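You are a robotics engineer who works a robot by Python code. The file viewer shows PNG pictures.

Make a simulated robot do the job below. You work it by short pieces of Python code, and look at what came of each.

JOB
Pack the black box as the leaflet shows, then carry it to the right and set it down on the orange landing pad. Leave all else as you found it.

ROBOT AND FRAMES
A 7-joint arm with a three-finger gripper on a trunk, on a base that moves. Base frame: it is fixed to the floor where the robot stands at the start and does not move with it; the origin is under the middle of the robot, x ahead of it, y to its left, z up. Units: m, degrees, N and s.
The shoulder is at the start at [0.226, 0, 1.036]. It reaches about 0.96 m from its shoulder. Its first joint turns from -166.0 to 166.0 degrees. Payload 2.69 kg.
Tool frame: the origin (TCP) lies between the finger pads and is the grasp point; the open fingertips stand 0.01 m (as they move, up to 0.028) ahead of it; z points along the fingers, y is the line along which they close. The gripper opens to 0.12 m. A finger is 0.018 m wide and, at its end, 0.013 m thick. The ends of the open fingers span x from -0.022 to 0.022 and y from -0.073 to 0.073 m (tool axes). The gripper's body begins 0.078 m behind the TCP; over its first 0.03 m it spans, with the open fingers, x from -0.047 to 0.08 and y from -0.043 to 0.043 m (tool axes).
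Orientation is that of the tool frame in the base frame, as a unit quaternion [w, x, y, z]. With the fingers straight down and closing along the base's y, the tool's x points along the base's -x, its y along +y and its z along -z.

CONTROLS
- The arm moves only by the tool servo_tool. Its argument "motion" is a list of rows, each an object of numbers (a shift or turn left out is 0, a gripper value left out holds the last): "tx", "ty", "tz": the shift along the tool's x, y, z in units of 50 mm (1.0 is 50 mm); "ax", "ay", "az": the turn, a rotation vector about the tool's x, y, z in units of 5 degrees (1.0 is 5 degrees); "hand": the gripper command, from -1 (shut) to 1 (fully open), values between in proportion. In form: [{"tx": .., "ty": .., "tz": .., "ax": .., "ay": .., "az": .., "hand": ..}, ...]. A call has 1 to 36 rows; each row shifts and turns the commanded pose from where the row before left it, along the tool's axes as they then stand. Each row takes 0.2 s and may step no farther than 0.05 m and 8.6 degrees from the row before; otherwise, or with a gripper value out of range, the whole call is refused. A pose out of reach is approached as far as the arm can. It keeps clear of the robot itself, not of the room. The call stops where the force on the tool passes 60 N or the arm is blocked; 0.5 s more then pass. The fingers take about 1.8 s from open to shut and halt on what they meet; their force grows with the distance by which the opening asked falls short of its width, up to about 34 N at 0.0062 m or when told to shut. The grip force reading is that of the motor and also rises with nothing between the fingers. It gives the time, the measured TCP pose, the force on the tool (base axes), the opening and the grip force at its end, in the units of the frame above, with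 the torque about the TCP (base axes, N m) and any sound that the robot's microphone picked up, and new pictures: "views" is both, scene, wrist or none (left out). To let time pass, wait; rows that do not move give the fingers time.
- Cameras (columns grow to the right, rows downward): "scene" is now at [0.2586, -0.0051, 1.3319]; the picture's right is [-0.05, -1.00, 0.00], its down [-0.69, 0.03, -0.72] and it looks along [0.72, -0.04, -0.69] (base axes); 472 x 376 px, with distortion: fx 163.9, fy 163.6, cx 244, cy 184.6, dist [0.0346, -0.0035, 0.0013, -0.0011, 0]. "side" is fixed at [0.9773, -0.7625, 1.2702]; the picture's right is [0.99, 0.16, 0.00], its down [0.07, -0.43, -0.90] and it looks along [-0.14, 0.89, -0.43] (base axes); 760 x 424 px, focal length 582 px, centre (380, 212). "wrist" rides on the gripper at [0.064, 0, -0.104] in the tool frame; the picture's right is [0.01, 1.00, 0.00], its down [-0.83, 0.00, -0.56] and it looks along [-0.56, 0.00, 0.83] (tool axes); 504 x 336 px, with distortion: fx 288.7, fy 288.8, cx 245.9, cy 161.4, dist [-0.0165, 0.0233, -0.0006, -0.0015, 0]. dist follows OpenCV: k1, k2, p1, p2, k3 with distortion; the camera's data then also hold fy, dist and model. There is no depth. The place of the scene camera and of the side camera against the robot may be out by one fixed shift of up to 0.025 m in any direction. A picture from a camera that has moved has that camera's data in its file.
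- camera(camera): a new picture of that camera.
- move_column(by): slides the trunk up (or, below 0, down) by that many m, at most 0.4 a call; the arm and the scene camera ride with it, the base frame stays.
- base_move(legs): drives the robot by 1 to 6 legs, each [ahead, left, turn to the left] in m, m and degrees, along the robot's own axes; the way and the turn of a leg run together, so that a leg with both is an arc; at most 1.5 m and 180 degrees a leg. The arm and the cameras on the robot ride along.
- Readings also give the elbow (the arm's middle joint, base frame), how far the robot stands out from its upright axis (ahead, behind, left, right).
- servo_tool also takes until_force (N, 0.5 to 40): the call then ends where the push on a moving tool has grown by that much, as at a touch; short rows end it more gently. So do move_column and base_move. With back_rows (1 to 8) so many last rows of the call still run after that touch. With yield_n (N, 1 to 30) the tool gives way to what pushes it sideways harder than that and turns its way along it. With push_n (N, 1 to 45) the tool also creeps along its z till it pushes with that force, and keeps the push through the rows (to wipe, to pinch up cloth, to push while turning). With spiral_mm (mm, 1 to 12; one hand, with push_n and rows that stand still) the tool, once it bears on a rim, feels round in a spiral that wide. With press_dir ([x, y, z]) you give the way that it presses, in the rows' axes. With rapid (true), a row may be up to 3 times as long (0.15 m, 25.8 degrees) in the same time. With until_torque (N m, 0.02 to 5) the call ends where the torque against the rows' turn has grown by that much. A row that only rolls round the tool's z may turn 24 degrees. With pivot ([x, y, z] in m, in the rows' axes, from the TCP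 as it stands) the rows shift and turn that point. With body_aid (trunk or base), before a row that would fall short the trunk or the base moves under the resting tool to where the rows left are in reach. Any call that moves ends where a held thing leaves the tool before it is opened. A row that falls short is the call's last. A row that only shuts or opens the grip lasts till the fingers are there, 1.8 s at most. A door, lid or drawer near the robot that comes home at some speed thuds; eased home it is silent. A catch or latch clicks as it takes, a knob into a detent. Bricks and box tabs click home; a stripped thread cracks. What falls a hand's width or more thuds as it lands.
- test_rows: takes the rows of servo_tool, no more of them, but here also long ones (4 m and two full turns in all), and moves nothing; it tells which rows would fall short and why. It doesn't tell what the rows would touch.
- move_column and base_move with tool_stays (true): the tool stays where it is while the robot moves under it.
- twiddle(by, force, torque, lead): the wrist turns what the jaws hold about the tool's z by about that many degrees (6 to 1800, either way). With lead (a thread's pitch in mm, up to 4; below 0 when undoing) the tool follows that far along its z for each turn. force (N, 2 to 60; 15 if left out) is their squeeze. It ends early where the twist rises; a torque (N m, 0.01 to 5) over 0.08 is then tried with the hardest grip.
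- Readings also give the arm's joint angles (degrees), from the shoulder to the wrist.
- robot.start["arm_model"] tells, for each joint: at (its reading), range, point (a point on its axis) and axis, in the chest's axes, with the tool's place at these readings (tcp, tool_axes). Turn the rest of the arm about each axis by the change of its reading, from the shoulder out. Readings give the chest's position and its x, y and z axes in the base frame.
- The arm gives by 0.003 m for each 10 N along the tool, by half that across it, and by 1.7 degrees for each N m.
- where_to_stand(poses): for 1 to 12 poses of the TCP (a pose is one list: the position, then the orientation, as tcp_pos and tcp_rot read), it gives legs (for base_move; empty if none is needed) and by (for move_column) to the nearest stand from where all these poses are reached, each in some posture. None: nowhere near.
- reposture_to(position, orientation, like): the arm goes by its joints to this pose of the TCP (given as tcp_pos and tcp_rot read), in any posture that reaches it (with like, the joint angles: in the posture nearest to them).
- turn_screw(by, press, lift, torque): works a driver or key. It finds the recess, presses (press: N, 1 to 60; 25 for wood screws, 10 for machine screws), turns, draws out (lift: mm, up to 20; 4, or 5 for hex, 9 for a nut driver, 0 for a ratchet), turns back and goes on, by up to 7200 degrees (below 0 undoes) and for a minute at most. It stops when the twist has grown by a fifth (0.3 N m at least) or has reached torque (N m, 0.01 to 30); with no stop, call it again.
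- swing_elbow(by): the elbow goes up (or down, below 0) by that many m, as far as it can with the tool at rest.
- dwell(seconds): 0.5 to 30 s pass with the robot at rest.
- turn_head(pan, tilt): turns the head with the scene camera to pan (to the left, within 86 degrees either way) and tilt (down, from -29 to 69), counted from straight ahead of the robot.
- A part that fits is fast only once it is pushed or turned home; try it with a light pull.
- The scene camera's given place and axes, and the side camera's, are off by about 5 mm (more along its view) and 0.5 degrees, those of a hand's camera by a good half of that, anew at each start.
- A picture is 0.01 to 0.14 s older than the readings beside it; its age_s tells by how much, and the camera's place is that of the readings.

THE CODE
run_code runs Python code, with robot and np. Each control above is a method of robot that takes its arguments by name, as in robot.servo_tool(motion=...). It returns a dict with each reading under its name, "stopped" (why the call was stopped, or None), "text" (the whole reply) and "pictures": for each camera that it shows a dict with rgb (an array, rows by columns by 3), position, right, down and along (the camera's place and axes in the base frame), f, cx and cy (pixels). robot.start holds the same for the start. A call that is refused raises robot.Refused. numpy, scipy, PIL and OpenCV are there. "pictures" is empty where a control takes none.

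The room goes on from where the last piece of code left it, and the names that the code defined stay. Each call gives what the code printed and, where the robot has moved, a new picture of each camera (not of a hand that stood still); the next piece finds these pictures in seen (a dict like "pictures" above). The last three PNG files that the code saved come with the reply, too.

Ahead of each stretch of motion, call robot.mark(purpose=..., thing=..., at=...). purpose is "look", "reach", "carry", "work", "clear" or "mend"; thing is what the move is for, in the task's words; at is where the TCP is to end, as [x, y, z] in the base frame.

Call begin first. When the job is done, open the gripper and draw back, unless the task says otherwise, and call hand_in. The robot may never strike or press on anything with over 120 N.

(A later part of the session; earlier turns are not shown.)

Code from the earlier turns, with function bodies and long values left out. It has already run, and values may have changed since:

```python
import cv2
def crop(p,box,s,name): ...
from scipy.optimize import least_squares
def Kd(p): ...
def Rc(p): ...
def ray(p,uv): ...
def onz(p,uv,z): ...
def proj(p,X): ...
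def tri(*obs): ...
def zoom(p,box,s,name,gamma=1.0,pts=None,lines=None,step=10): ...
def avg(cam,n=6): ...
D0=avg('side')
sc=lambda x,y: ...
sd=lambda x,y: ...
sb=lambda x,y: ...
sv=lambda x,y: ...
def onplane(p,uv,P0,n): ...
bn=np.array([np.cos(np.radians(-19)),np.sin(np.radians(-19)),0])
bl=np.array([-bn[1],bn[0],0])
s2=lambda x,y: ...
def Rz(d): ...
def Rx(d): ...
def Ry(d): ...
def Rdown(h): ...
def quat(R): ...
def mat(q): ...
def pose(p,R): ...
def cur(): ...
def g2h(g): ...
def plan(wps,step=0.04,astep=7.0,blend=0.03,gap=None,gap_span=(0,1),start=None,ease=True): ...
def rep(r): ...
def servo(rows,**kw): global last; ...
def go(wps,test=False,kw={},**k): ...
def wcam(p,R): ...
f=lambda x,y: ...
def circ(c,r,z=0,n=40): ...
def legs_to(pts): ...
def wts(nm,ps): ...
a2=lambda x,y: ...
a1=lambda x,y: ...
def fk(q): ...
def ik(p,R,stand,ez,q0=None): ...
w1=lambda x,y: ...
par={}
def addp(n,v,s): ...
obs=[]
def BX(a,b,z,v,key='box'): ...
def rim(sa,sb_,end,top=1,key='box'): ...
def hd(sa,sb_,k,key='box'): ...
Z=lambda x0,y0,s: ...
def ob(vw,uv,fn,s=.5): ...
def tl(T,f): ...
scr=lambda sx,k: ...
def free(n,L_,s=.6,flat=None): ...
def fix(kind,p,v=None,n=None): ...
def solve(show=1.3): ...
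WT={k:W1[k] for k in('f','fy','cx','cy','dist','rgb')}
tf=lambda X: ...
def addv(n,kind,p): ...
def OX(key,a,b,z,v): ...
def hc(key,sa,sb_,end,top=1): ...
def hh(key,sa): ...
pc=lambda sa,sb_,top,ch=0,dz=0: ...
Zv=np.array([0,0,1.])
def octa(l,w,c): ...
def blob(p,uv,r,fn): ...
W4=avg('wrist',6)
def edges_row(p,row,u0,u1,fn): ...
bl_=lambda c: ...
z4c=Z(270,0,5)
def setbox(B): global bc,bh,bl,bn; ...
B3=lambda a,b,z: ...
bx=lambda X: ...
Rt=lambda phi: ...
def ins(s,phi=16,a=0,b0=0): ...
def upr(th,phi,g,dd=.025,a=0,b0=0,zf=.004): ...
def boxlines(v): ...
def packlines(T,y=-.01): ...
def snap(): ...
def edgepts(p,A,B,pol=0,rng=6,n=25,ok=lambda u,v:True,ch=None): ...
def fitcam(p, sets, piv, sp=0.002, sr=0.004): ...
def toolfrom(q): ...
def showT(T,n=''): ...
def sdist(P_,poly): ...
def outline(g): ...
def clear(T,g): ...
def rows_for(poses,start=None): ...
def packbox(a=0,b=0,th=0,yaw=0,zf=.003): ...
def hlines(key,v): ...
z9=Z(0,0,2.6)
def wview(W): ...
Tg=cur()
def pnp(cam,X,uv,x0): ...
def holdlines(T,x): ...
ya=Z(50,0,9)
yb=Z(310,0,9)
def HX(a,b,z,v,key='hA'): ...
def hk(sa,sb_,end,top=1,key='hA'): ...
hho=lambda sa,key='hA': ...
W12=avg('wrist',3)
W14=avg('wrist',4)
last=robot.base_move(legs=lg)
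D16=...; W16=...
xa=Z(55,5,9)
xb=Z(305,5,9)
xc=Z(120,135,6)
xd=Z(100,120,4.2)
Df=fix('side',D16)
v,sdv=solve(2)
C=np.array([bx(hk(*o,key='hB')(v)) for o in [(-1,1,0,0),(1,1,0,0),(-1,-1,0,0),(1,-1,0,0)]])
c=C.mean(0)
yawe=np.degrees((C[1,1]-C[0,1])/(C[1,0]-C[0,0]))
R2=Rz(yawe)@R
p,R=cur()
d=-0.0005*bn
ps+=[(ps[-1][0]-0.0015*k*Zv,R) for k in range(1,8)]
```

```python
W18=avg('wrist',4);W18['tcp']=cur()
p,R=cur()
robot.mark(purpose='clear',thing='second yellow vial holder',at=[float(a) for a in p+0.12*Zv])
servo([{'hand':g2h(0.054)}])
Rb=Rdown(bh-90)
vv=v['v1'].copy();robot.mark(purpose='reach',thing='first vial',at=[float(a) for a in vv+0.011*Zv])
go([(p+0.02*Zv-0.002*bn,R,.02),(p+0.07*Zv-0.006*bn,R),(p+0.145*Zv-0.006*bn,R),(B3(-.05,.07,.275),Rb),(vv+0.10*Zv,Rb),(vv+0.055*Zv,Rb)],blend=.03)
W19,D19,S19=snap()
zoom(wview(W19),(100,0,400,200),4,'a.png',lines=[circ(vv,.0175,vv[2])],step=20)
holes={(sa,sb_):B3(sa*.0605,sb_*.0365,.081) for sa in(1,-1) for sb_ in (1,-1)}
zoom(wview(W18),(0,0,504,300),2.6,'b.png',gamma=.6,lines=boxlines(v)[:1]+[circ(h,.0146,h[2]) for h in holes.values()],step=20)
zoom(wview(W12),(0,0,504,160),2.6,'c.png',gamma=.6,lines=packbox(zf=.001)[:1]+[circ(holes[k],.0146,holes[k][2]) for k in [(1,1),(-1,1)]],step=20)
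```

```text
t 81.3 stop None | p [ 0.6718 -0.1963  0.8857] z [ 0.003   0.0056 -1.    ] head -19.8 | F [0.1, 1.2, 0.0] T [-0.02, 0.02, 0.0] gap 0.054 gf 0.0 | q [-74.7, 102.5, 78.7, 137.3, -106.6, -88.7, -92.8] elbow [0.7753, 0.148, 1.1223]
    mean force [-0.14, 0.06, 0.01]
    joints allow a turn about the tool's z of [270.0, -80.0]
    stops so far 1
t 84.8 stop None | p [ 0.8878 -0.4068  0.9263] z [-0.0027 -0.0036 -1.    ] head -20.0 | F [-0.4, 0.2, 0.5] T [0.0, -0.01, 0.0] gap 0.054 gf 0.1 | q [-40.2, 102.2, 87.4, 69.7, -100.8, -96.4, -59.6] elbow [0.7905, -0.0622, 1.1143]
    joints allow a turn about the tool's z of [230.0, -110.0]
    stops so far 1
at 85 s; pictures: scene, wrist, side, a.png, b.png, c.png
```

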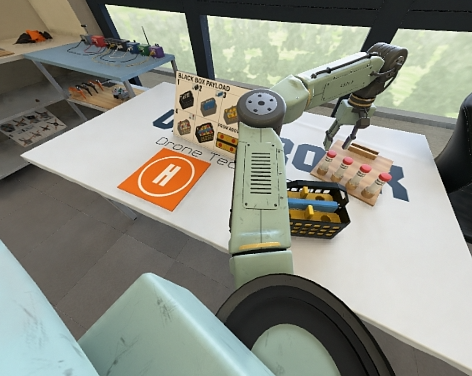

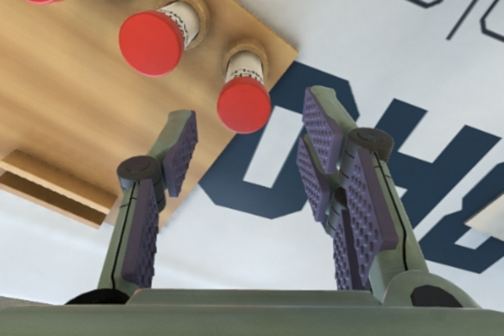

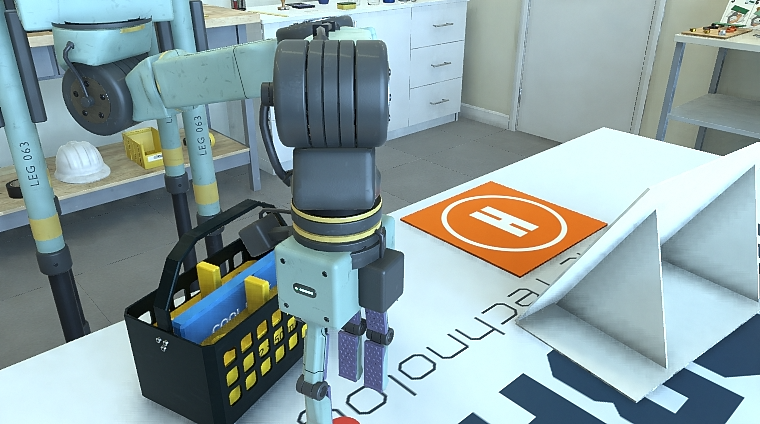

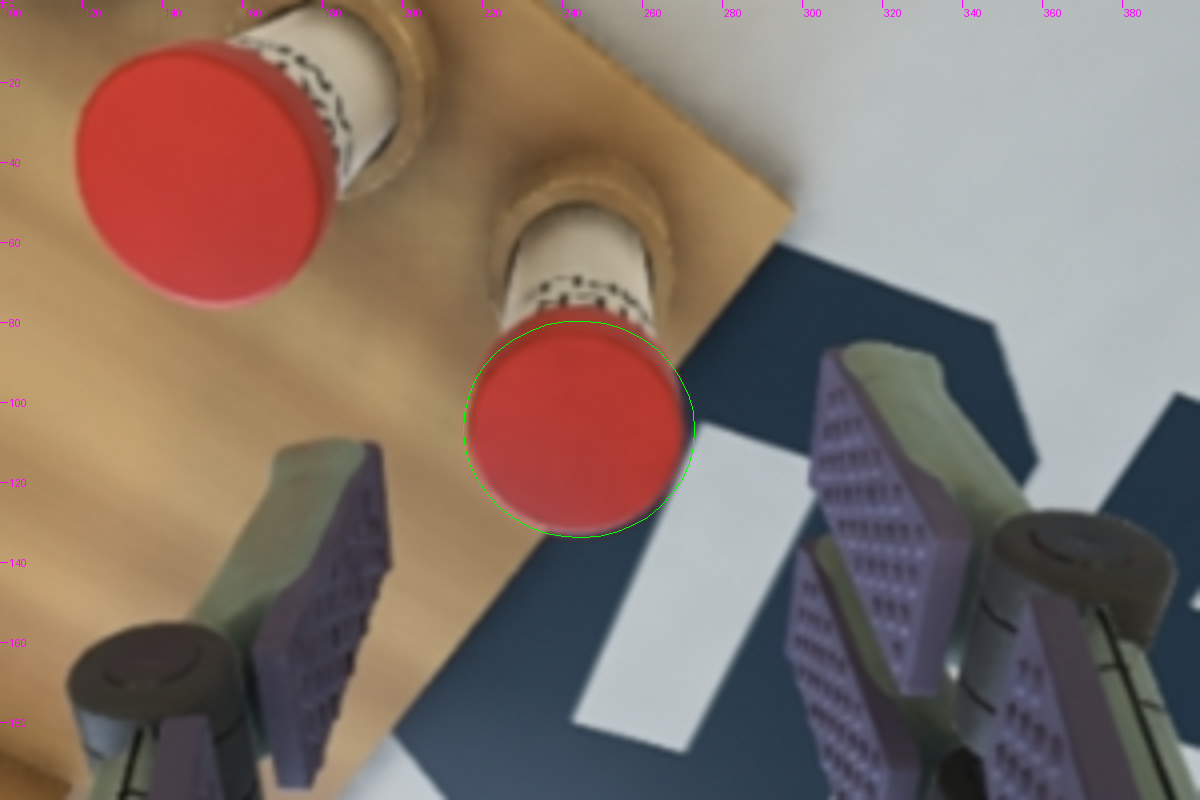

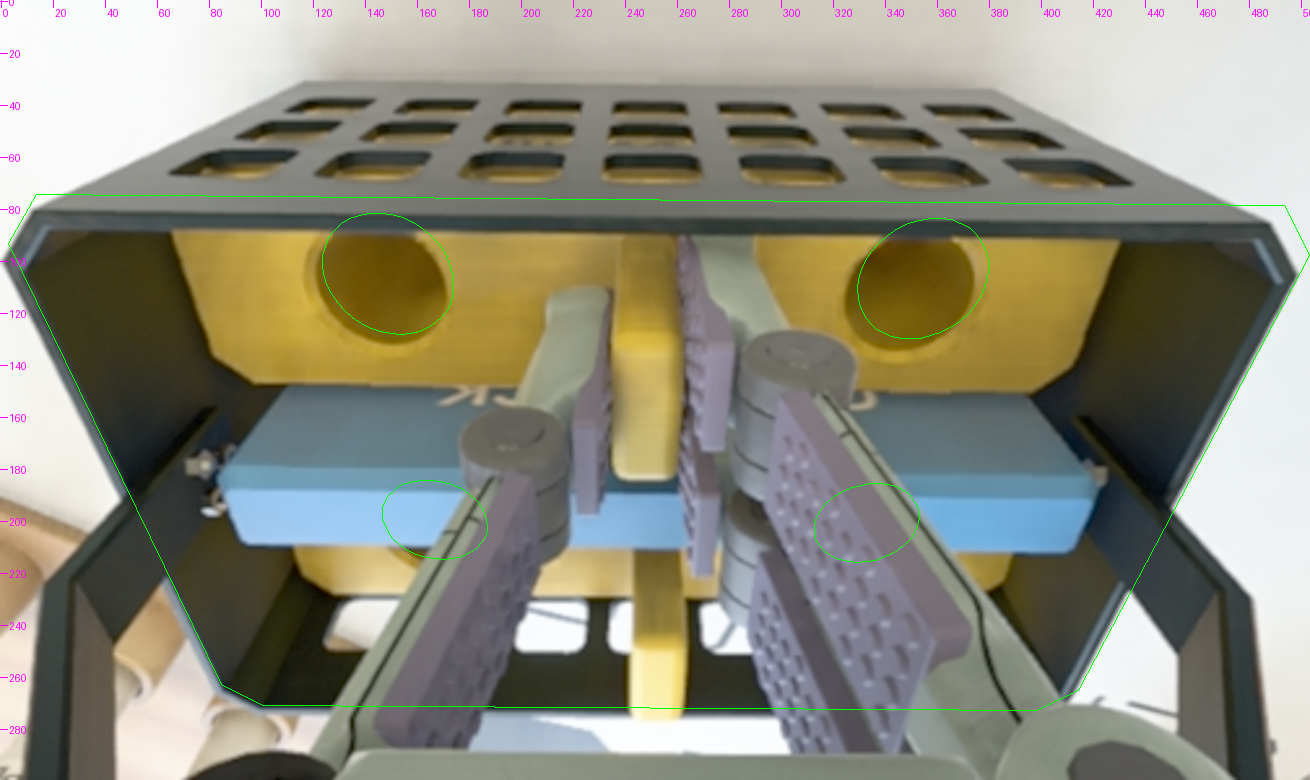

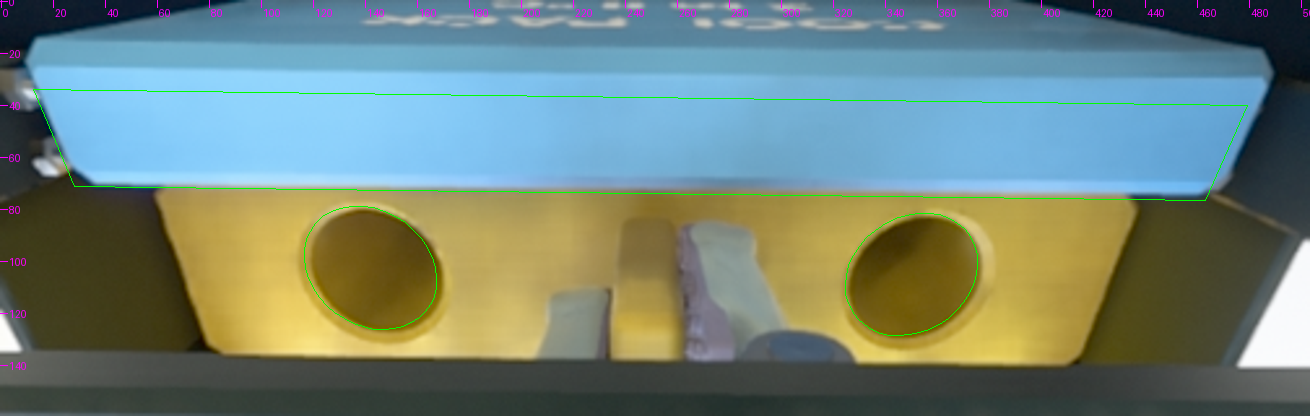

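```python
def shift(A,B,box):
    a=A['rgb'][box[1]:box[3],box[0]:box[2]].mean(2).astype(np.float32);b=B['rgb'][box[1]:box[3],box[0]:box[2]].mean(2).astype(np.float32)
    M=np.eye(2,3,dtype=np.float32);cc,M=cv2.findTransformECC(a,b,M,cv2.MOTION_TRANSLATION);return M[:,2].round(2),round(cc,3)
print(shift(D0,D19,(125,370,175,415)),shift(D0,D19,(148,332,176,358)))
addv('W18','wrist',W18);par['nW18'][2]=np.array([.001]*3+[.003]*3)
addv('W12','wrist',W12);par['nW12'][2]=np.array([.001]*3+[.003]*3)
addp('hN',list(B3(0,-.0365,.081))+[0,0,0],np.array([.003,.003,.003,.002,.002,.01]));addp('hF',list(B3(0,.0365,.081))+[0,0,0],np.array([.003,.003,.003,.002,.002,.01]))
for uv,fn in [((35,208),rim(-1,-1,0)),((2,263),rim(-1,-1,1)),((1269,222),rim(1,-1,0)),((1299,276),rim(1,-1,1)),((214,692),rim(-1,1,1)),((304,80),rim(-1,-1,0,0)),((996,89),rim(1,-1,0,0)),((42,585),hd(-1,-1,2)),((1253,597),hd(1,-1,2))]: ob('W18',z9(*uv),fn,.9)
for uv,o in [(z9(215,352),(-1,1,1,1)),(z9(256,381),(-1,1,0,1)),(z9(1034,392),(1,1,0,1)),(z9(1076,363),(1,1,1,1)),(xa(175,548),(-1,-1,0,1)),(xb(1072,598),(1,-1,0,1))]: ob('W18',uv,hk(*o,key='hN'),.8)
for uv,o in [((300,577),(-1,1,1,1)),((332,596),(-1,1,0,1)),((1005,585),(1,1,1,1))]: ob('W18',z9(*uv),hk(*o,key='hF'),1.2)
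ob('W18',z9(656,697),lambda v:HX(0,0,.05,v,'hF'),1.5)
for uv,o in [(ya(88,680),(-1,-1,1,1)),(z9(205,341),(-1,1,1,1)),(z9(1083,352),(1,1,1,1)),(yb(1150,718),(1,-1,1,1))]: ob('W12',uv,hk(*o,key='hF'),.8)
v,sdv=solve(2)
for k in ['wrist','nW18','nW12','box','dim','hdl','hN','hF']: print(k,v[k],sdv[k])
setbox(v['box']);WTf=fix('wrist',WT,v,'WT')
holes={(sa,sb_):hho(sa,'hF' if sb_>0 else 'hN')(v) for sa in(1,-1) for sb_ in (1,-1)}
for k,h in holes.items(): print(k,bx(h))
red=lambda im:(im[...,0]-im[...,1]>55)&(im[...,1]-im[...,2]<30)
def capfit(cam,uv,z,r=None,rad=45,up=Zv):
    c=blob(cam,uv,rad,red);X=np.array([onz(cam,u,z) for u in c[::4]]);m=X.mean(0)
    a=(m-cam['position'])[:2];a/=np.linalg.norm(a);X=X[(X-m)[:,:2]@a>0.001]
    s=least_squares(lambda x:np.linalg.norm(X[:,:2]-x[:2],axis=1)-(x[2] if r is None else r),[m[0],m[1],.017],loss='soft_l1',f_scale=.0003)
    return np.array([s.x[0],s.x[1],z]),s.x[2],s.fun.std()
Wq=wview(W19)
print(capfit(Wq,(243,106),.870),capfit(Wq,(150,43),.870),v['v1'],v['v2'])
print('body',np.linalg.norm(onz(Wq,Z(100,0,4)(512,262),.785)-onz(Wq,Z(100,0,4)(648,262),.785)))
```

```text
(array([-0.02, -0.15], dtype=float32), 0.999) (array([ 0.09, -0.04], dtype=float32), 0.982)
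  off WT [377.5 138.2] [ 1.1 -1.8]
  off WT [364.3 182.2] [ 1.2 -2.2]
  off WT [426.8 222.7] [-2.1  0.4]
  off W2 [228.2 246.2] [0.1 2.8]
  off W18 [382.6  33.7] [-2.1 -0.2]
  off W18 [251.8 267.6] [-0.1 -2.5]
wrist [-0.0018 -0.0015 -0.0058  0.0002  0.0016 -0.0058] [0.0004 0.0007 0.0011 0.0016 0.0017 0.0013]
nW18 [ 0.0015 -0.0009 -0.0002  0.0019  0.0019 -0.0011] [0.0007 0.0006 0.0005 0.0023 0.0025 0.0017]
nW12 [ 0.0005  0.0003 -0.0008 -0.0001  0.0008  0.0003] [0.0007 0.0007 0.0009 0.0028 0.0026 0.0027]
box [ 0.7059 -0.2067  0.7535 70.2505] [0.0004 0.0005 0.0014 0.0885]
dim [0.1092 0.0664 0.0086 0.1187] [0.0003 0.0002 0.0002 0.0007]
hdl [0.0091 0.0522 0.2061 0.0792 0.1909 0.1061 0.1461] [0.0001 0.0002 0.0009 0.0003 0.0008 0.0003 0.0008]
hN [ 0.6715 -0.1948  0.8339 -0.0005 -0.0001 -0.0048] [0.0005 0.0006 0.0012 0.002  0.002  0.0029]
hF [ 0.7424 -0.2176  0.8353  0.0001 -0.0003 -0.0029] [0.0008 0.0007 0.0013 0.002  0.0019 0.0036]
(1, 1) [0.0627 0.038  0.0808]
(1, -1) [ 0.0601 -0.0362  0.0794]
(-1, 1) [-0.0585  0.0379  0.0808]
(-1, -1) [-0.061  -0.0366  0.0793]
(array([ 0.8882, -0.4104,  0.87  ]), np.float64(0.016491725291347126), np.float64(0.00010090348945210639)) (array([ 0.8378, -0.4462,  0.87  ]), np.float64(0.016425651699771684), np.float64(0.0001464299069176935)) [ 0.8881 -0.4099  0.8707] [ 0.838  -0.4454  0.8714]
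body 0.028830403844864412
at 85 s; pictures: none, as the robot has not moved
```

```python
def pick(vv):
    global Tg
    pg=np.array([vv[0],vv[1],0.880])
    go([(pg,Rb)],step=0.025)
    servo([{'hand':g2h(0.029)},{}]);Tg=cur()
Rb=Rdown(bh-90)
pick(np.array([0.8882,-0.4104]))
W20=avg('wrist',3)
p,R=cur();h=holes[(1,1)]
robot.mark(purpose='carry',thing='first vial',at=[float(h[0]),float(h[1]),0.885])
if 0.030<last['finger_gap']<0.038:
    go([(p+0.035*Zv,R,.02),(p+0.155*Zv,R),(np.r_[h[:2],1.035]+0.05*bn,Rb),(np.r_[h[:2],1.005]+0.002*bn,Rb,.025)],blend=.04);showT(cur())
    W21,D21,S21=snap()
    zoom(wview(W21),(60,0,400,220),3.6,'a.png',gamma=.6,lines=boxlines(v)+[circ(h,.0146,h[2])],step=20)
    zoom(fix('side',D21),(200,130,340,300),6,'b.png',gamma=.7,lines=[circ(h,.014,z) for z in (.887,.995)],step=20)
    zoom(W20,(180,40,320,180),6,'c.png')
```

```text
t 86.1 stop None | p [ 0.8889 -0.4129  0.8772] z [ 0.0013 -0.0043 -1.    ] head -19.3 | F [-0.1, -0.3, 0.2] T [0.01, -0.01, -0.02] gap 0.054 gf 0.1 | q [-40.0, 98.9, 90.3, 70.9, -98.6, -92.4, -60.8] elbow [0.7902, -0.0629, 1.0893]
    joints allow a turn about the tool's z of [230.0, -110.0]
    stops so far 1
t 87.3 stop None | p [ 0.8888 -0.4128  0.8773] z [ 0.0013 -0.0043 -1.    ] head -19.3 | F [-0.4, 0.0, -0.1] T [-0.01, 0.01, -0.02] gap 0.0319 gf 9.4 | q [-40.0, 98.9, 90.3, 70.9, -98.6, -92.5, -60.8] elbow [0.7902, -0.0629, 1.0893]
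    mean force [0.2, -0.11, 0.09]
    joints allow a turn about the tool's z of [230.0, -110.0]
    stops so far 1
t 90.7 stop None | p [ 0.7664 -0.1595  1.0054] z [ 0.002  -0.0003 -1.    ] head -19.8 | F [0.0, -0.4, -0.9] T [0.0, 0.03, -0.03] gap 0.0319 gf 9.7 | q [-82.8, 106.6, 65.7, 119.6, -116.9, -101.8, -72.4] elbow [0.7462, 0.1885, 1.1539]
    joints allow a turn about the tool's z of [250.0, -30.0]
    stops so far 1
 tcp [0.0649 0.041  0.2519] x [ 0.0011 -1.     -0.002 ] z [ 0.0003  0.002  -1.    ]
at 91 s; pictures: scene, wrist, side, a.png, b.png, c.png
```

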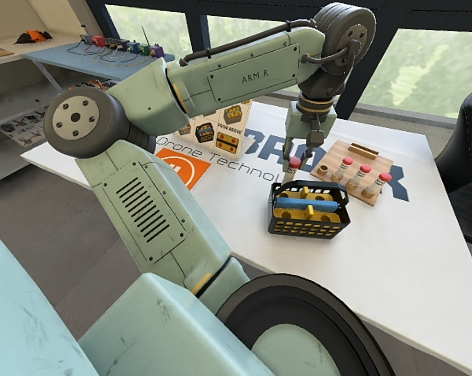

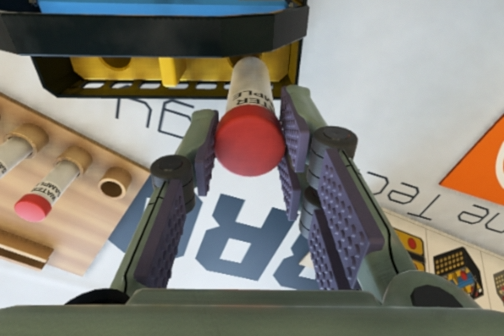

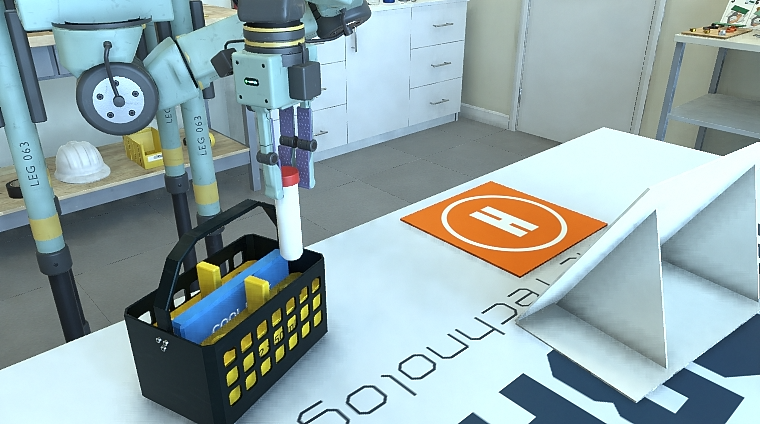

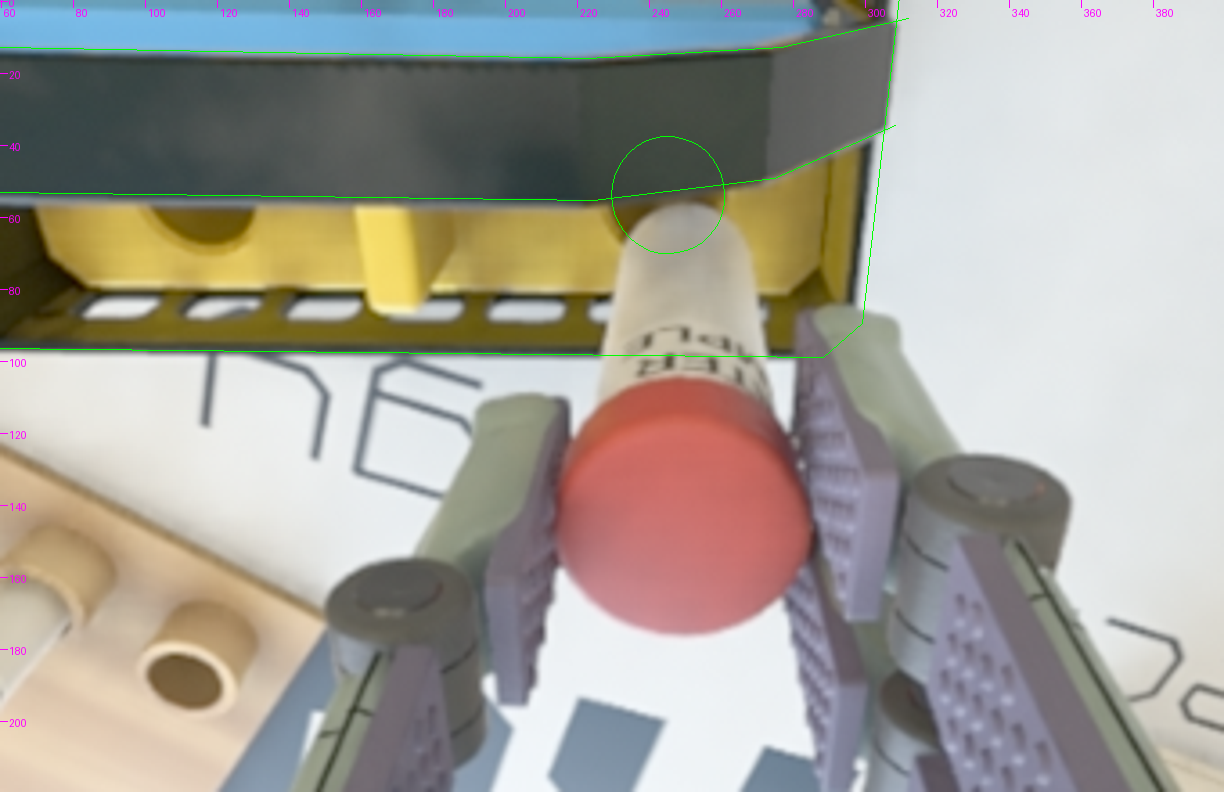

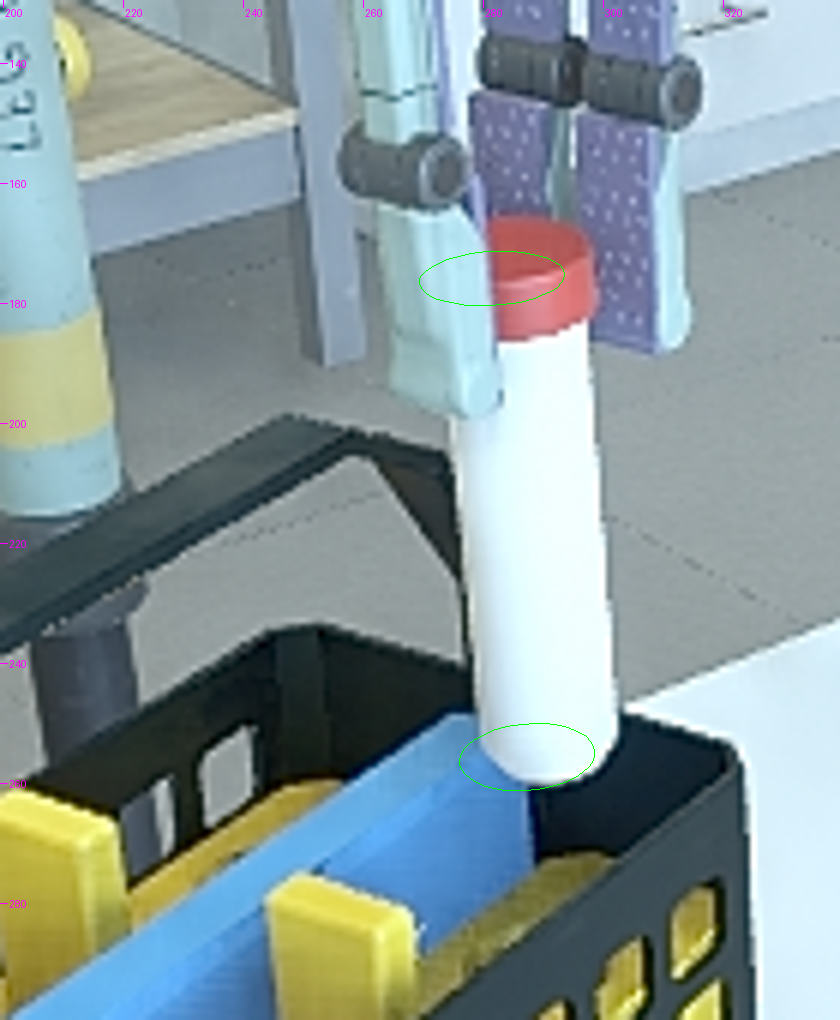

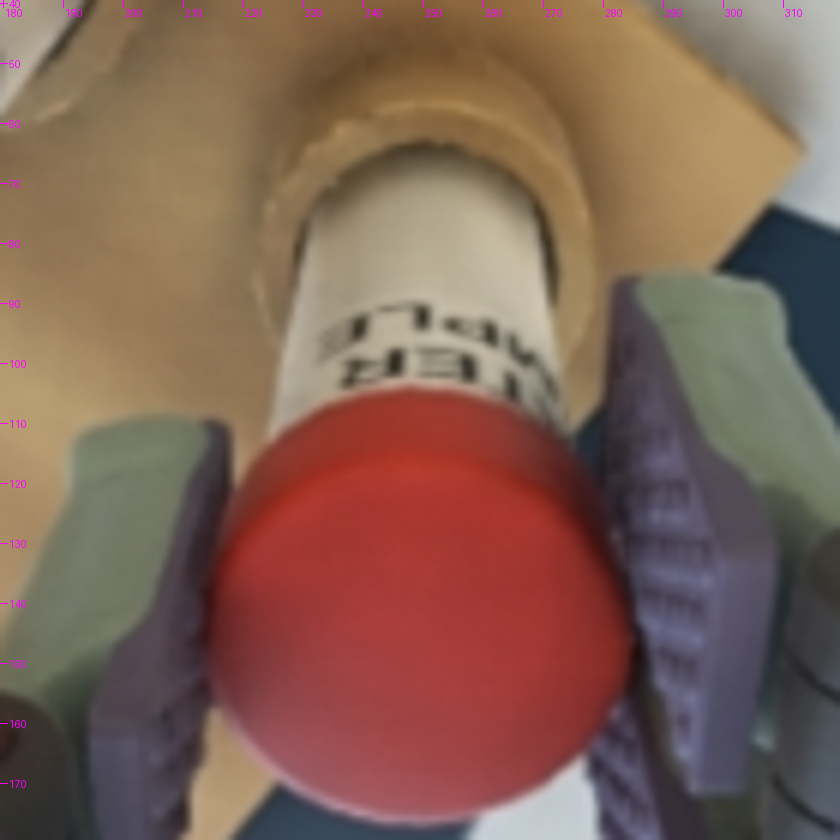

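```python
def fingermask(u,v): return not((v>100 and 140<u<225) or (v>78 and 272<u<365) or (v>48 and 218<u<285) or (v>165 and 95<u<400) or v>282)
def boxcam(W,far,show=None):
    q=wview(W);hl,hw,ch,hz=v['dim'];H=v['hdl']
    for it in range(2):
        segs=[(hd(-1,-1,0)(v),hd(1,-1,0)(v)),(hd(-1,1,0)(v),hd(1,1,0)(v))] if far else []
        if far: segs+=[(B3(-.095,hw,hz),B3(.095,hw,hz)),(B3(hl,.03,hz),B3(hl,.055,hz)),(B3(-hl,.035,hz),B3(-hl,.055,hz))]
        else: segs+=[(B3(-.095,-hw,hz),B3(.095,-hw,hz)),(B3(hl,-.054,hz),B3(hl,-.015,hz)),(B3(-hl,-.054,hz),B3(-hl,-.015,hz)),(hd(-1,1,0)(v),hd(1,1,0)(v))]
        sets=[(A,B,edgepts(q,A,B,0,7 if it==0 else 3.5,ok=fingermask,ch=lambda c:c[...,2])) for A,B in segs]
        q=fitcam(wview(W),sets,W['tcp'][0],sp=.002,sr=.004)
    return q,sets
def vial_in_hand(W):
    c=dict(WTf);c['rgb']=W['rgb']
    X,r,e=capfit(c,(248,145),0.008,rad=48);k=0.0165/r;top=c['position']+(X-c['position'])*k
    return top,e
def side_off(D,X,r=.014):
    Df=fix('side',D);d=X-Df['position'];n=np.cross(d,Zv);n/=np.linalg.norm(n);o=[]
    for s in(-1,1):
        pts=edgepts(Df,X+s*r*n+.012*Zv,X+s*r*n-.012*Zv,-s,9,n=9,ch=lambda c:c[...,0])
        o.append(np.median([(onplane(Df,u,X,np.cross(n,Zv))-X)@n for u in pts]))
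    return np.mean(o),o[1]-o[0],np.array([n@bl,n@bn])
q,sets=boxcam(W21,True);T=toolfrom(q);showT(T,'fit')
top,e=vial_in_hand(W21);print('top in hand',top,e)
zz=Z(60,0,3.6);bot=onz(WTf,zz(686,202),top[2]+.104)-[.014,0,0];print('bot',bot)
print('top',bx(T[0]+T[1]@top)-bx(h),'bot',bx(T[0]+T[1]@bot)-bx(h))
for z in (.915,.955): print(side_off(D21,np.r_[h[:2],z]))
zoom(q,(20,0,400,220),3.4,'a.png',gamma=.6,lines=boxlines(v)+[circ(holes[k],.0146,h[2]) for k in [(1,1),(-1,1)]],step=20,pts=[onz(q,u,0.7) for s in sets for u in s[2]])
```

```text
res [(24, -1.03, 0.76), (24, 1.03, 0.95), (17, 0.4, 0.95), (18, 0.24, 0.09), (25, -0.29, 0.05)]
res [(24, -0.91, 0.31), (24, 0.97, 0.85), (18, 0.32, 0.75), (17, 0.24, 0.09), (25, -0.28, 0.05)]
fit tcp [0.0666 0.0406 0.2521] x [ 0.0028 -1.      0.0001] z [ 0.0001 -0.0001 -1.    ]
top in hand [-0.0036  0.0006  0.0129] 9.639751359187438e-05
bot [0.0009 0.0015 0.1169]
top [0.0045 0.0062 0.1584] bot [0.0054 0.0016 0.0544]
(np.float64(0.004539556726682946), np.float64(0.028208816570013118), array([0.6312, 0.7756]))
(np.float64(0.00391050755632756), np.float64(0.028340496740367496), array([0.6312, 0.7756]))
at 91 s; pictures: a.png
```

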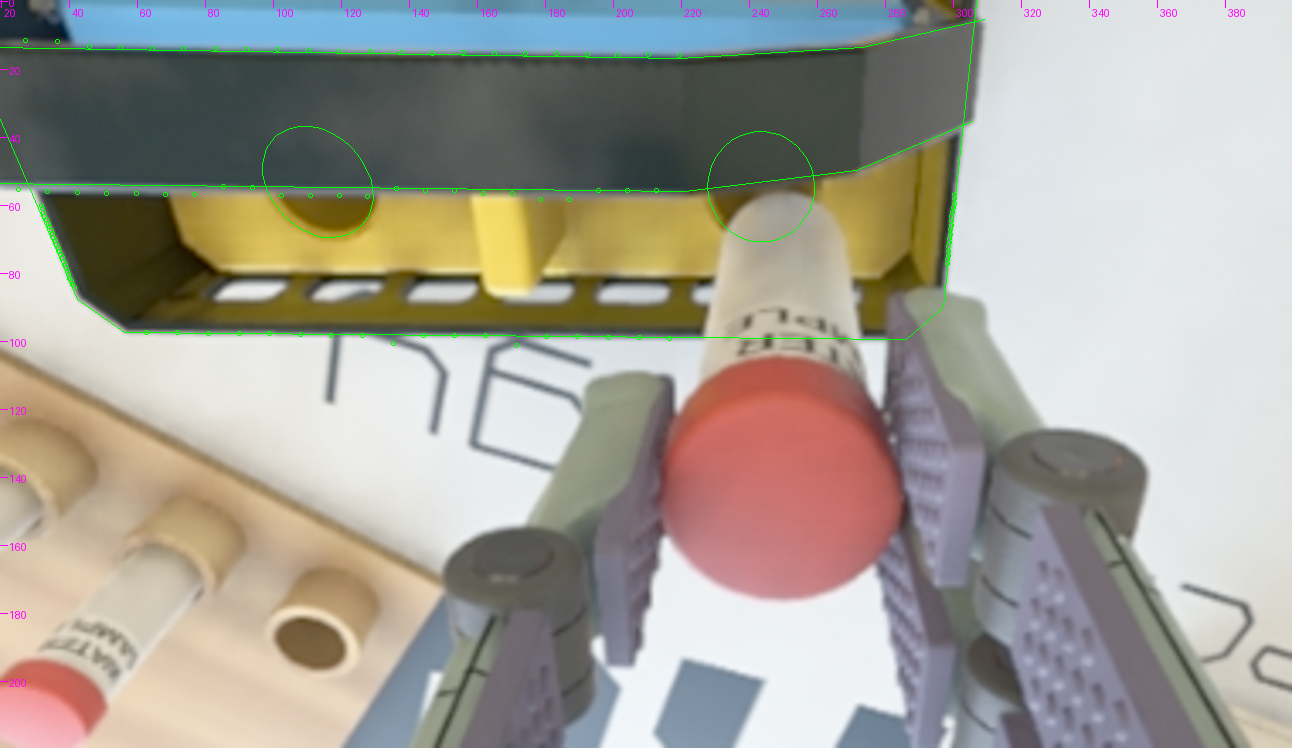

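```python
def insert(da,db,zend=0.878):
    p,R=cur();d=da*bl+db*bn;q=p+d;q[2]=0.962
    go([(p+d-0.015*Zv,R),(q,R)],step=.02,blend=.005)
    zs=list(np.arange(0.958,0.945,-.004))+list(np.arange(0.935,zend+.016,-.01))
    zs+=list(np.arange(zs[-1]-.003,zend-.001,-.003))
    servo(rows_for([(np.r_[q[:2],z],R) for z in zs],start=(q,R)),until_force=3.0);showT(cur())
insert(-.0052,-.002)
```

```text
t 91.9 stop None | p [ 0.7635 -0.1655  0.964 ] z [ 0.0003  0.002  -1.    ] head -19.8 | F [-0.6, 0.4, -0.5] T [0.0, 0.02, 0.0] gap 0.0319 gf 10.3 | q [-82.2, 103.5, 70.1, 123.2, -112.5, -98.7, -74.3] elbow [0.7575, 0.1914, 1.1305]
    joints allow a turn about the tool's z of [250.0, -50.0]
    stops so far 1
t 96.4 stop stopped in row 15: the force on the tool changed by as much as was asked; the commanded pose now lies on the row's line, as far along as the tool got | p [ 0.7619 -0.165   0.8852] z [ 0.0003  0.002  -1.    ] head -19.8 | F [0.1, 0.8, 0.8] T [-0.01, -0.01, 0.0] gap 0.0319 gf 9.5 | q [-82.7, 98.8, 79.8, 127.9, -103.3, -92.7, -75.6] elbow [0.7643, 0.1947, 1.0976]
    joints allow a turn about the tool's z of [250.0, -100.0]
    stops so far 1
    stopped in row 15 the force on the tool changed by as much as was asked; the commanded pose now lies on the row's line, as far along as the tool got
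 tcp [0.0582 0.0386 0.1317] x [ 0.0011 -1.      0.0003] z [ 0.002  -0.0003 -1.    ]
at 96 s; pictures: scene, wrist, side
```

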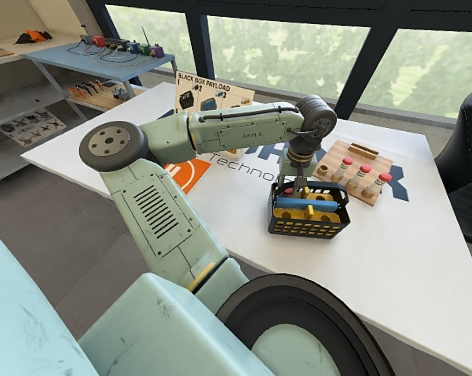

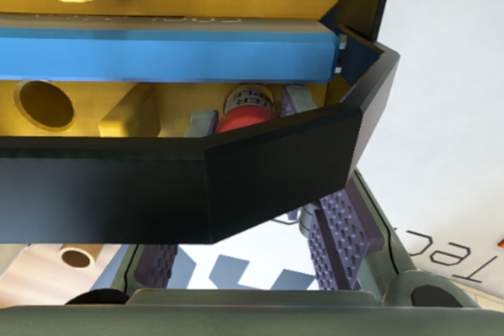

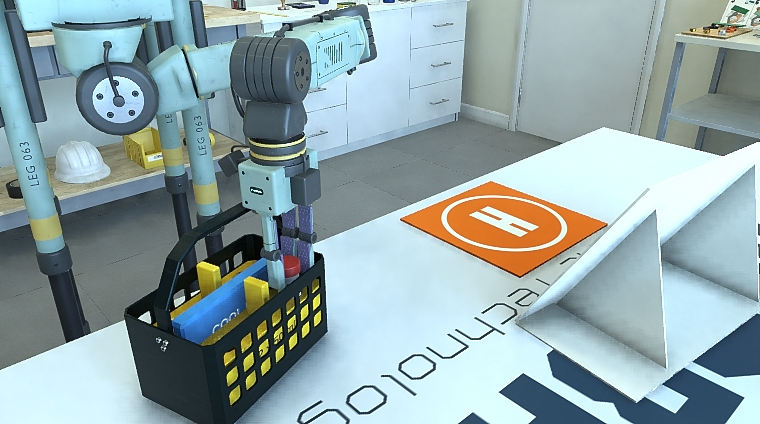

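```python
Wa,Da=avg('wrist',3),avg('side',3)
p,R=cur()
robot.mark(purpose='clear',thing='first vial',at=[float(a) for a in p+0.08*Zv])
servo([{'hand':g2h(0.048)},{}])
Wb,Db=avg('wrist',3),avg('side',3)
zoom(np.hstack([Da['rgb'][190:330,230:335],Db['rgb'][190:330,230:335]]),(0,0,210,140),6,'a.png',gamma=.7,step=50)
zoom(np.hstack([Wa['rgb'][60:150,180:320],Wb['rgb'][60:150,180:320]]),(0,0,280,90),5,'b.png',gamma=.7,step=50)
```

```text
t 97.3 stop None | p [ 0.7619 -0.165   0.8852] z [ 0.0003  0.002  -1.    ] head -19.8 | F [-0.6, -0.2, -0.3] T [0.0, -0.03, 0.01] gap 0.0481 gf 0.0 | q [-82.7, 98.8, 79.8, 127.9, -103.3, -92.7, -75.6] elbow [0.7643, 0.1947, 1.0976]
    mean force [0.03, 0.02, 0.0]
    joints allow a turn about the tool's z of [250.0, -100.0]
    stops so far 1
at 97 s; pictures: scene, wrist, side, a.png, b.png
```

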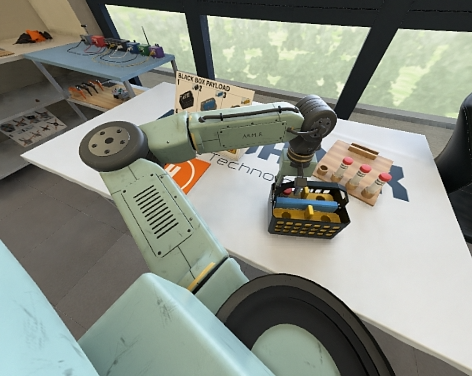

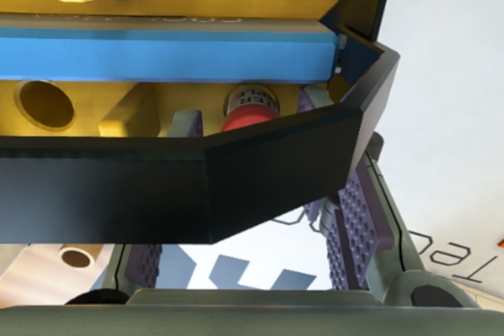

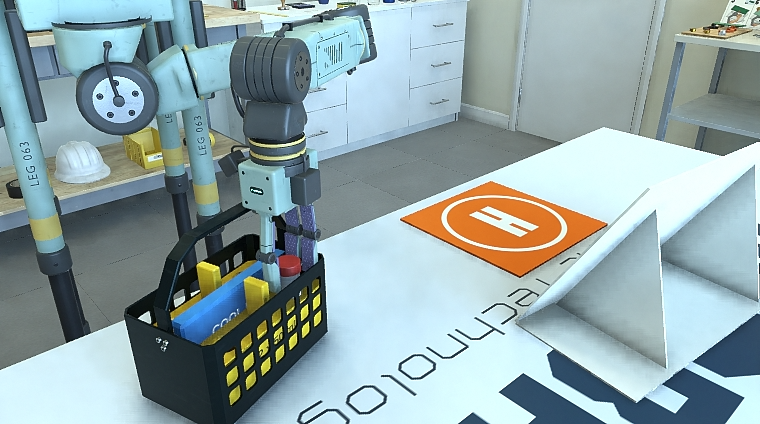

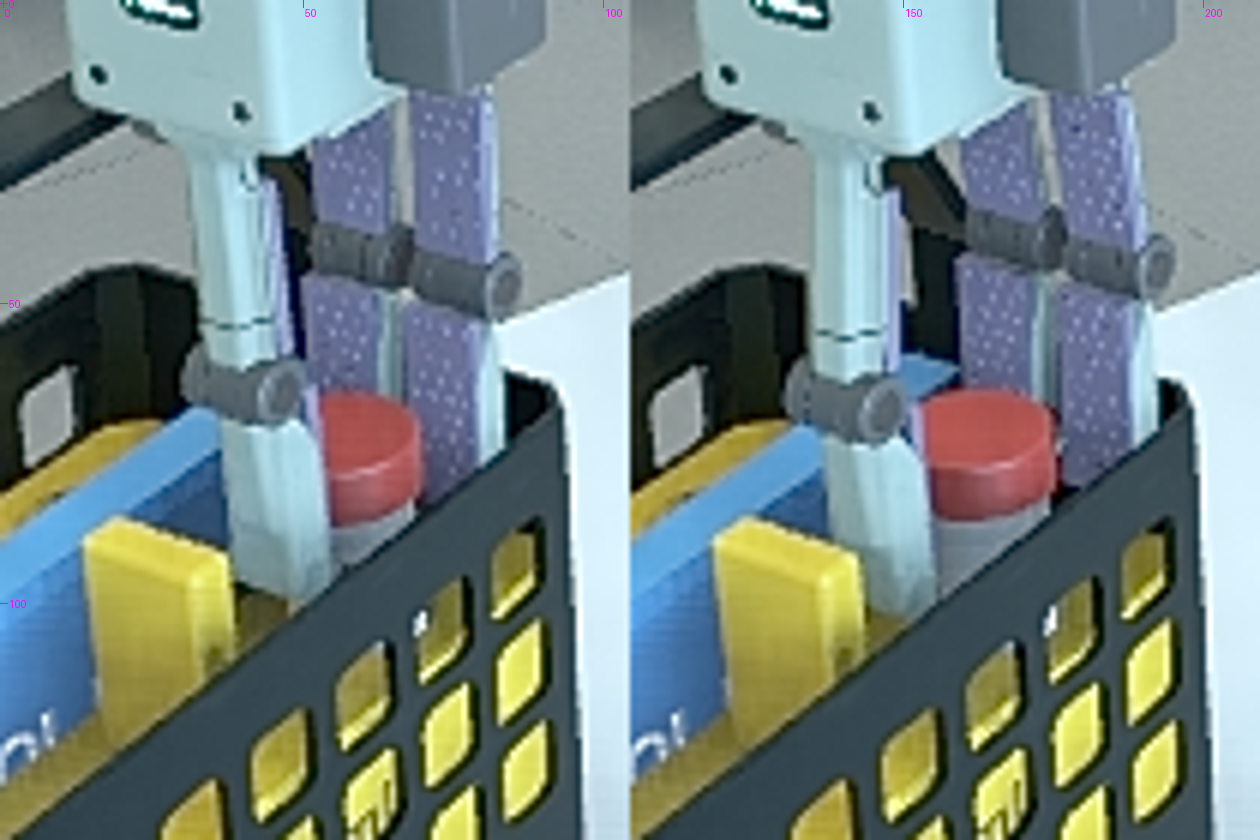

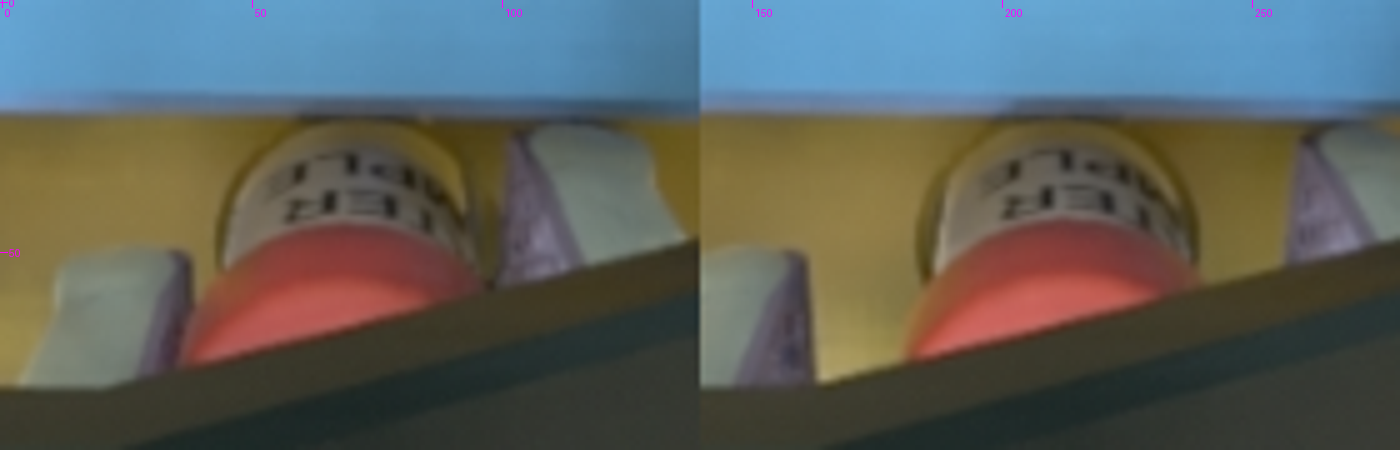

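```python
def fetch(key,name,fromfar):
    p,R=cur();vv=v[key].copy();vv[2]=.870
    robot.mark(purpose='reach',thing=name,at=[float(a) for a in vv+0.01*Zv])
    if fromfar: wp=[(p+0.04*Zv,R,.02),(p+0.08*Zv+0.003*bn,R),(p+0.10*Zv+0.07*bn-0.04*bl,R)]
    else: wp=[(p+0.04*Zv,R,.02),(p+0.07*Zv-0.004*bn,R),(p+0.14*Zv-0.006*bn,R),(B3(-.16,.02,.26),Rb)]
    go(wp+[(vv+0.10*Zv,Rb),(vv+0.05*Zv,Rb)],blend=.03,gap=0.052,gap_span=(.5,1))
    W=avg('wrist',3);W['tcp']=cur();q=wview(W)
    X,r,e=capfit(q,proj(q,vv)[0],.870);print('cap',X,r,e,X-vv)
    assert np.linalg.norm(X-vv)<0.006 and .015<r<.018
    pick(X)
    assert 0.029<last['finger_gap']<0.038 and last['grasp_force']>5
def over(k,name):
    global h,Wv,Dv,Sv
    p,R=cur();h=holes[k]
    robot.mark(purpose='carry',thing=name,at=[float(h[0]),float(h[1]),0.887])
    e=np.r_[h[:2],1.005]-0.002*bl
    if k[1]>0: wp=[(p+0.155*Zv,R),(e+0.03*Zv+0.05*bn,Rb),(e+0.001*bn,Rb,.025)]
    else: wp=[(p+0.165*Zv,R),(B3(-.16,-.05,.29),Rb),(e+0.04*Zv-0.013*bn,Rb),(e-0.001*bn,Rb,.025)]
    go([(p+0.035*Zv,R,.02)]+wp,blend=.04 if k[1]>0 else .025);showT(cur())
    Wv,Dv,Sv=snap()
def measure(k):
    q,sets=boxcam(Wv,k[1]>0);T=toolfrom(q);showT(T,'fit');print('tcp-hole',bx(T[0])-bx(h),'axis at foot',bx(T[0]+T[1]@[0,0,.117])-bx(h))
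    print('top',vial_in_hand(Wv))
    for z in (.915,.955): print(side_off(Dv,np.r_[h[:2],z]))
    zoom(q,(0,0,504,220),2.8,'a.png',gamma=.6,lines=boxlines(v)+[circ(holes[(s,k[1])],.0146,h[2]) for s in (1,-1)],step=20,pts=[onz(q,u,0.7) for s in sets for u in s[2]])
    zoom(q,(200,25,300,125),9,'b.png',gamma=.7,lines=[circ(h,.0146,h[2])]+[[T[0]+T[1]@np.array(c) for c in circ([0,0],.014,Tg[0][2]-.7604)]])
    u=proj(fix('side',Dv),np.r_[h[:2],.94])[0].astype(int)
    zoom(fix('side',Dv),(u[0]-60,u[1]-85,u[0]+60,u[1]+85),5,'c.png',gamma=.7,lines=[circ(h,.014,z) for z in (.887,.995)],step=20)
    return T
fetch('v2','second vial',True);over((-1,1),'second vial');T=measure((-1,1))
```

```text
t 100.5 stop None | p [ 0.8392 -0.4481  0.9206] z [-0.0032  0.0046 -1.    ] head -19.9 | F [-0.1, -0.7, 0.1] T [0.01, -0.03, -0.05] gap 0.0519 gf 0.0 | q [-34.7, 102.1, 87.9, 70.8, -101.0, -96.2, -66.1] elbow [0.7806, -0.0941, 1.1151]
    joints allow a turn about the tool's z of [230.0, -110.0]
    stops so far 1
cap [ 0.8387 -0.4474  0.87  ] 0.01646035312157831 0.00012414727169083938 [ 0.0006 -0.0019  0.    ]
t 101.7 stop None | p [ 0.8364 -0.4454  0.8803] z [ 0.0043  0.0013 -1.    ] head -19.9 | F [0.0, 0.3, 1.3] T [-0.01, 0.02, -0.01] gap 0.0519 gf 0.1 | q [-35.8, 99.6, 90.5, 73.8, -99.1, -92.1, -67.4] elbow [0.7862, -0.0878, 1.096]
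    joints allow a turn about the tool's z of [240.0, -110.0]
    stops so far 1
t 103.2 stop None | p [ 0.8372 -0.4457  0.8803] z [ 0.0043  0.0013 -1.    ] head -19.9 | F [0.9, -0.2, 1.0] T [0.02, 0.0, 0.02] gap 0.032 gf 12.4 | q [-35.8, 99.6, 90.5, 73.8, -99.2, -92.2, -67.4] elbow [0.7862, -0.0878, 1.096]
    mean force [0.11, 0.04, -0.1]
    joints allow a turn about the tool's z of [240.0, -110.0]
    stops so far 1
t 106.3 stop None | p [ 0.724  -0.2776  1.006 ] z [-0.0066 -0.0029 -1.    ] head -19.3 | F [0.0, -0.1, -0.4] T [0.03, 0.02, 0.01] gap 0.032 gf 12.9 | q [-62.8, 109.7, 70.8, 112.4, -116.0, -98.8, -84.9] elbow [0.7818, 0.0728, 1.1672]
    joints allow a turn about the tool's z of [260.0, -90.0]
    stops so far 1
 tcp [-0.0606  0.041   0.2525] x [-0.0072 -1.      0.0052] z [-0.005  -0.0052 -1.    ]
res [(25, -0.76, 0.55), (22, 0.9, 0.42), (9, -0.07, 0.1), (25, -0.08, 1.31), (25, -0.05, 0.09)]
res [(25, -0.76, 0.44), (22, 0.94, 0.36), (9, -0.09, 0.09), (25, 0.12, 0.41), (25, -0.05, 0.09)]
fit tcp [-0.0589  0.0402  0.2509] x [-0.0092 -0.9999  0.0042] z [-0.0041 -0.0041 -1.    ]
tcp-hole [-0.0004  0.0023  0.1701] axis at foot [-0.0009  0.0018  0.0531]
top (array([-0.0055,  0.0007,  0.0182]), np.float64(0.00022296919392851588))
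(np.float64(-0.001832162026459968), np.float64(0.03267674448436937), array([0.7321, 0.6812]))
(np.float64(-0.0009058435581030602), np.float64(0.03206369615844015), array([0.7321, 0.6812]))
at 106 s; pictures: scene, wrist, side, a.png, b.png, c.png
```

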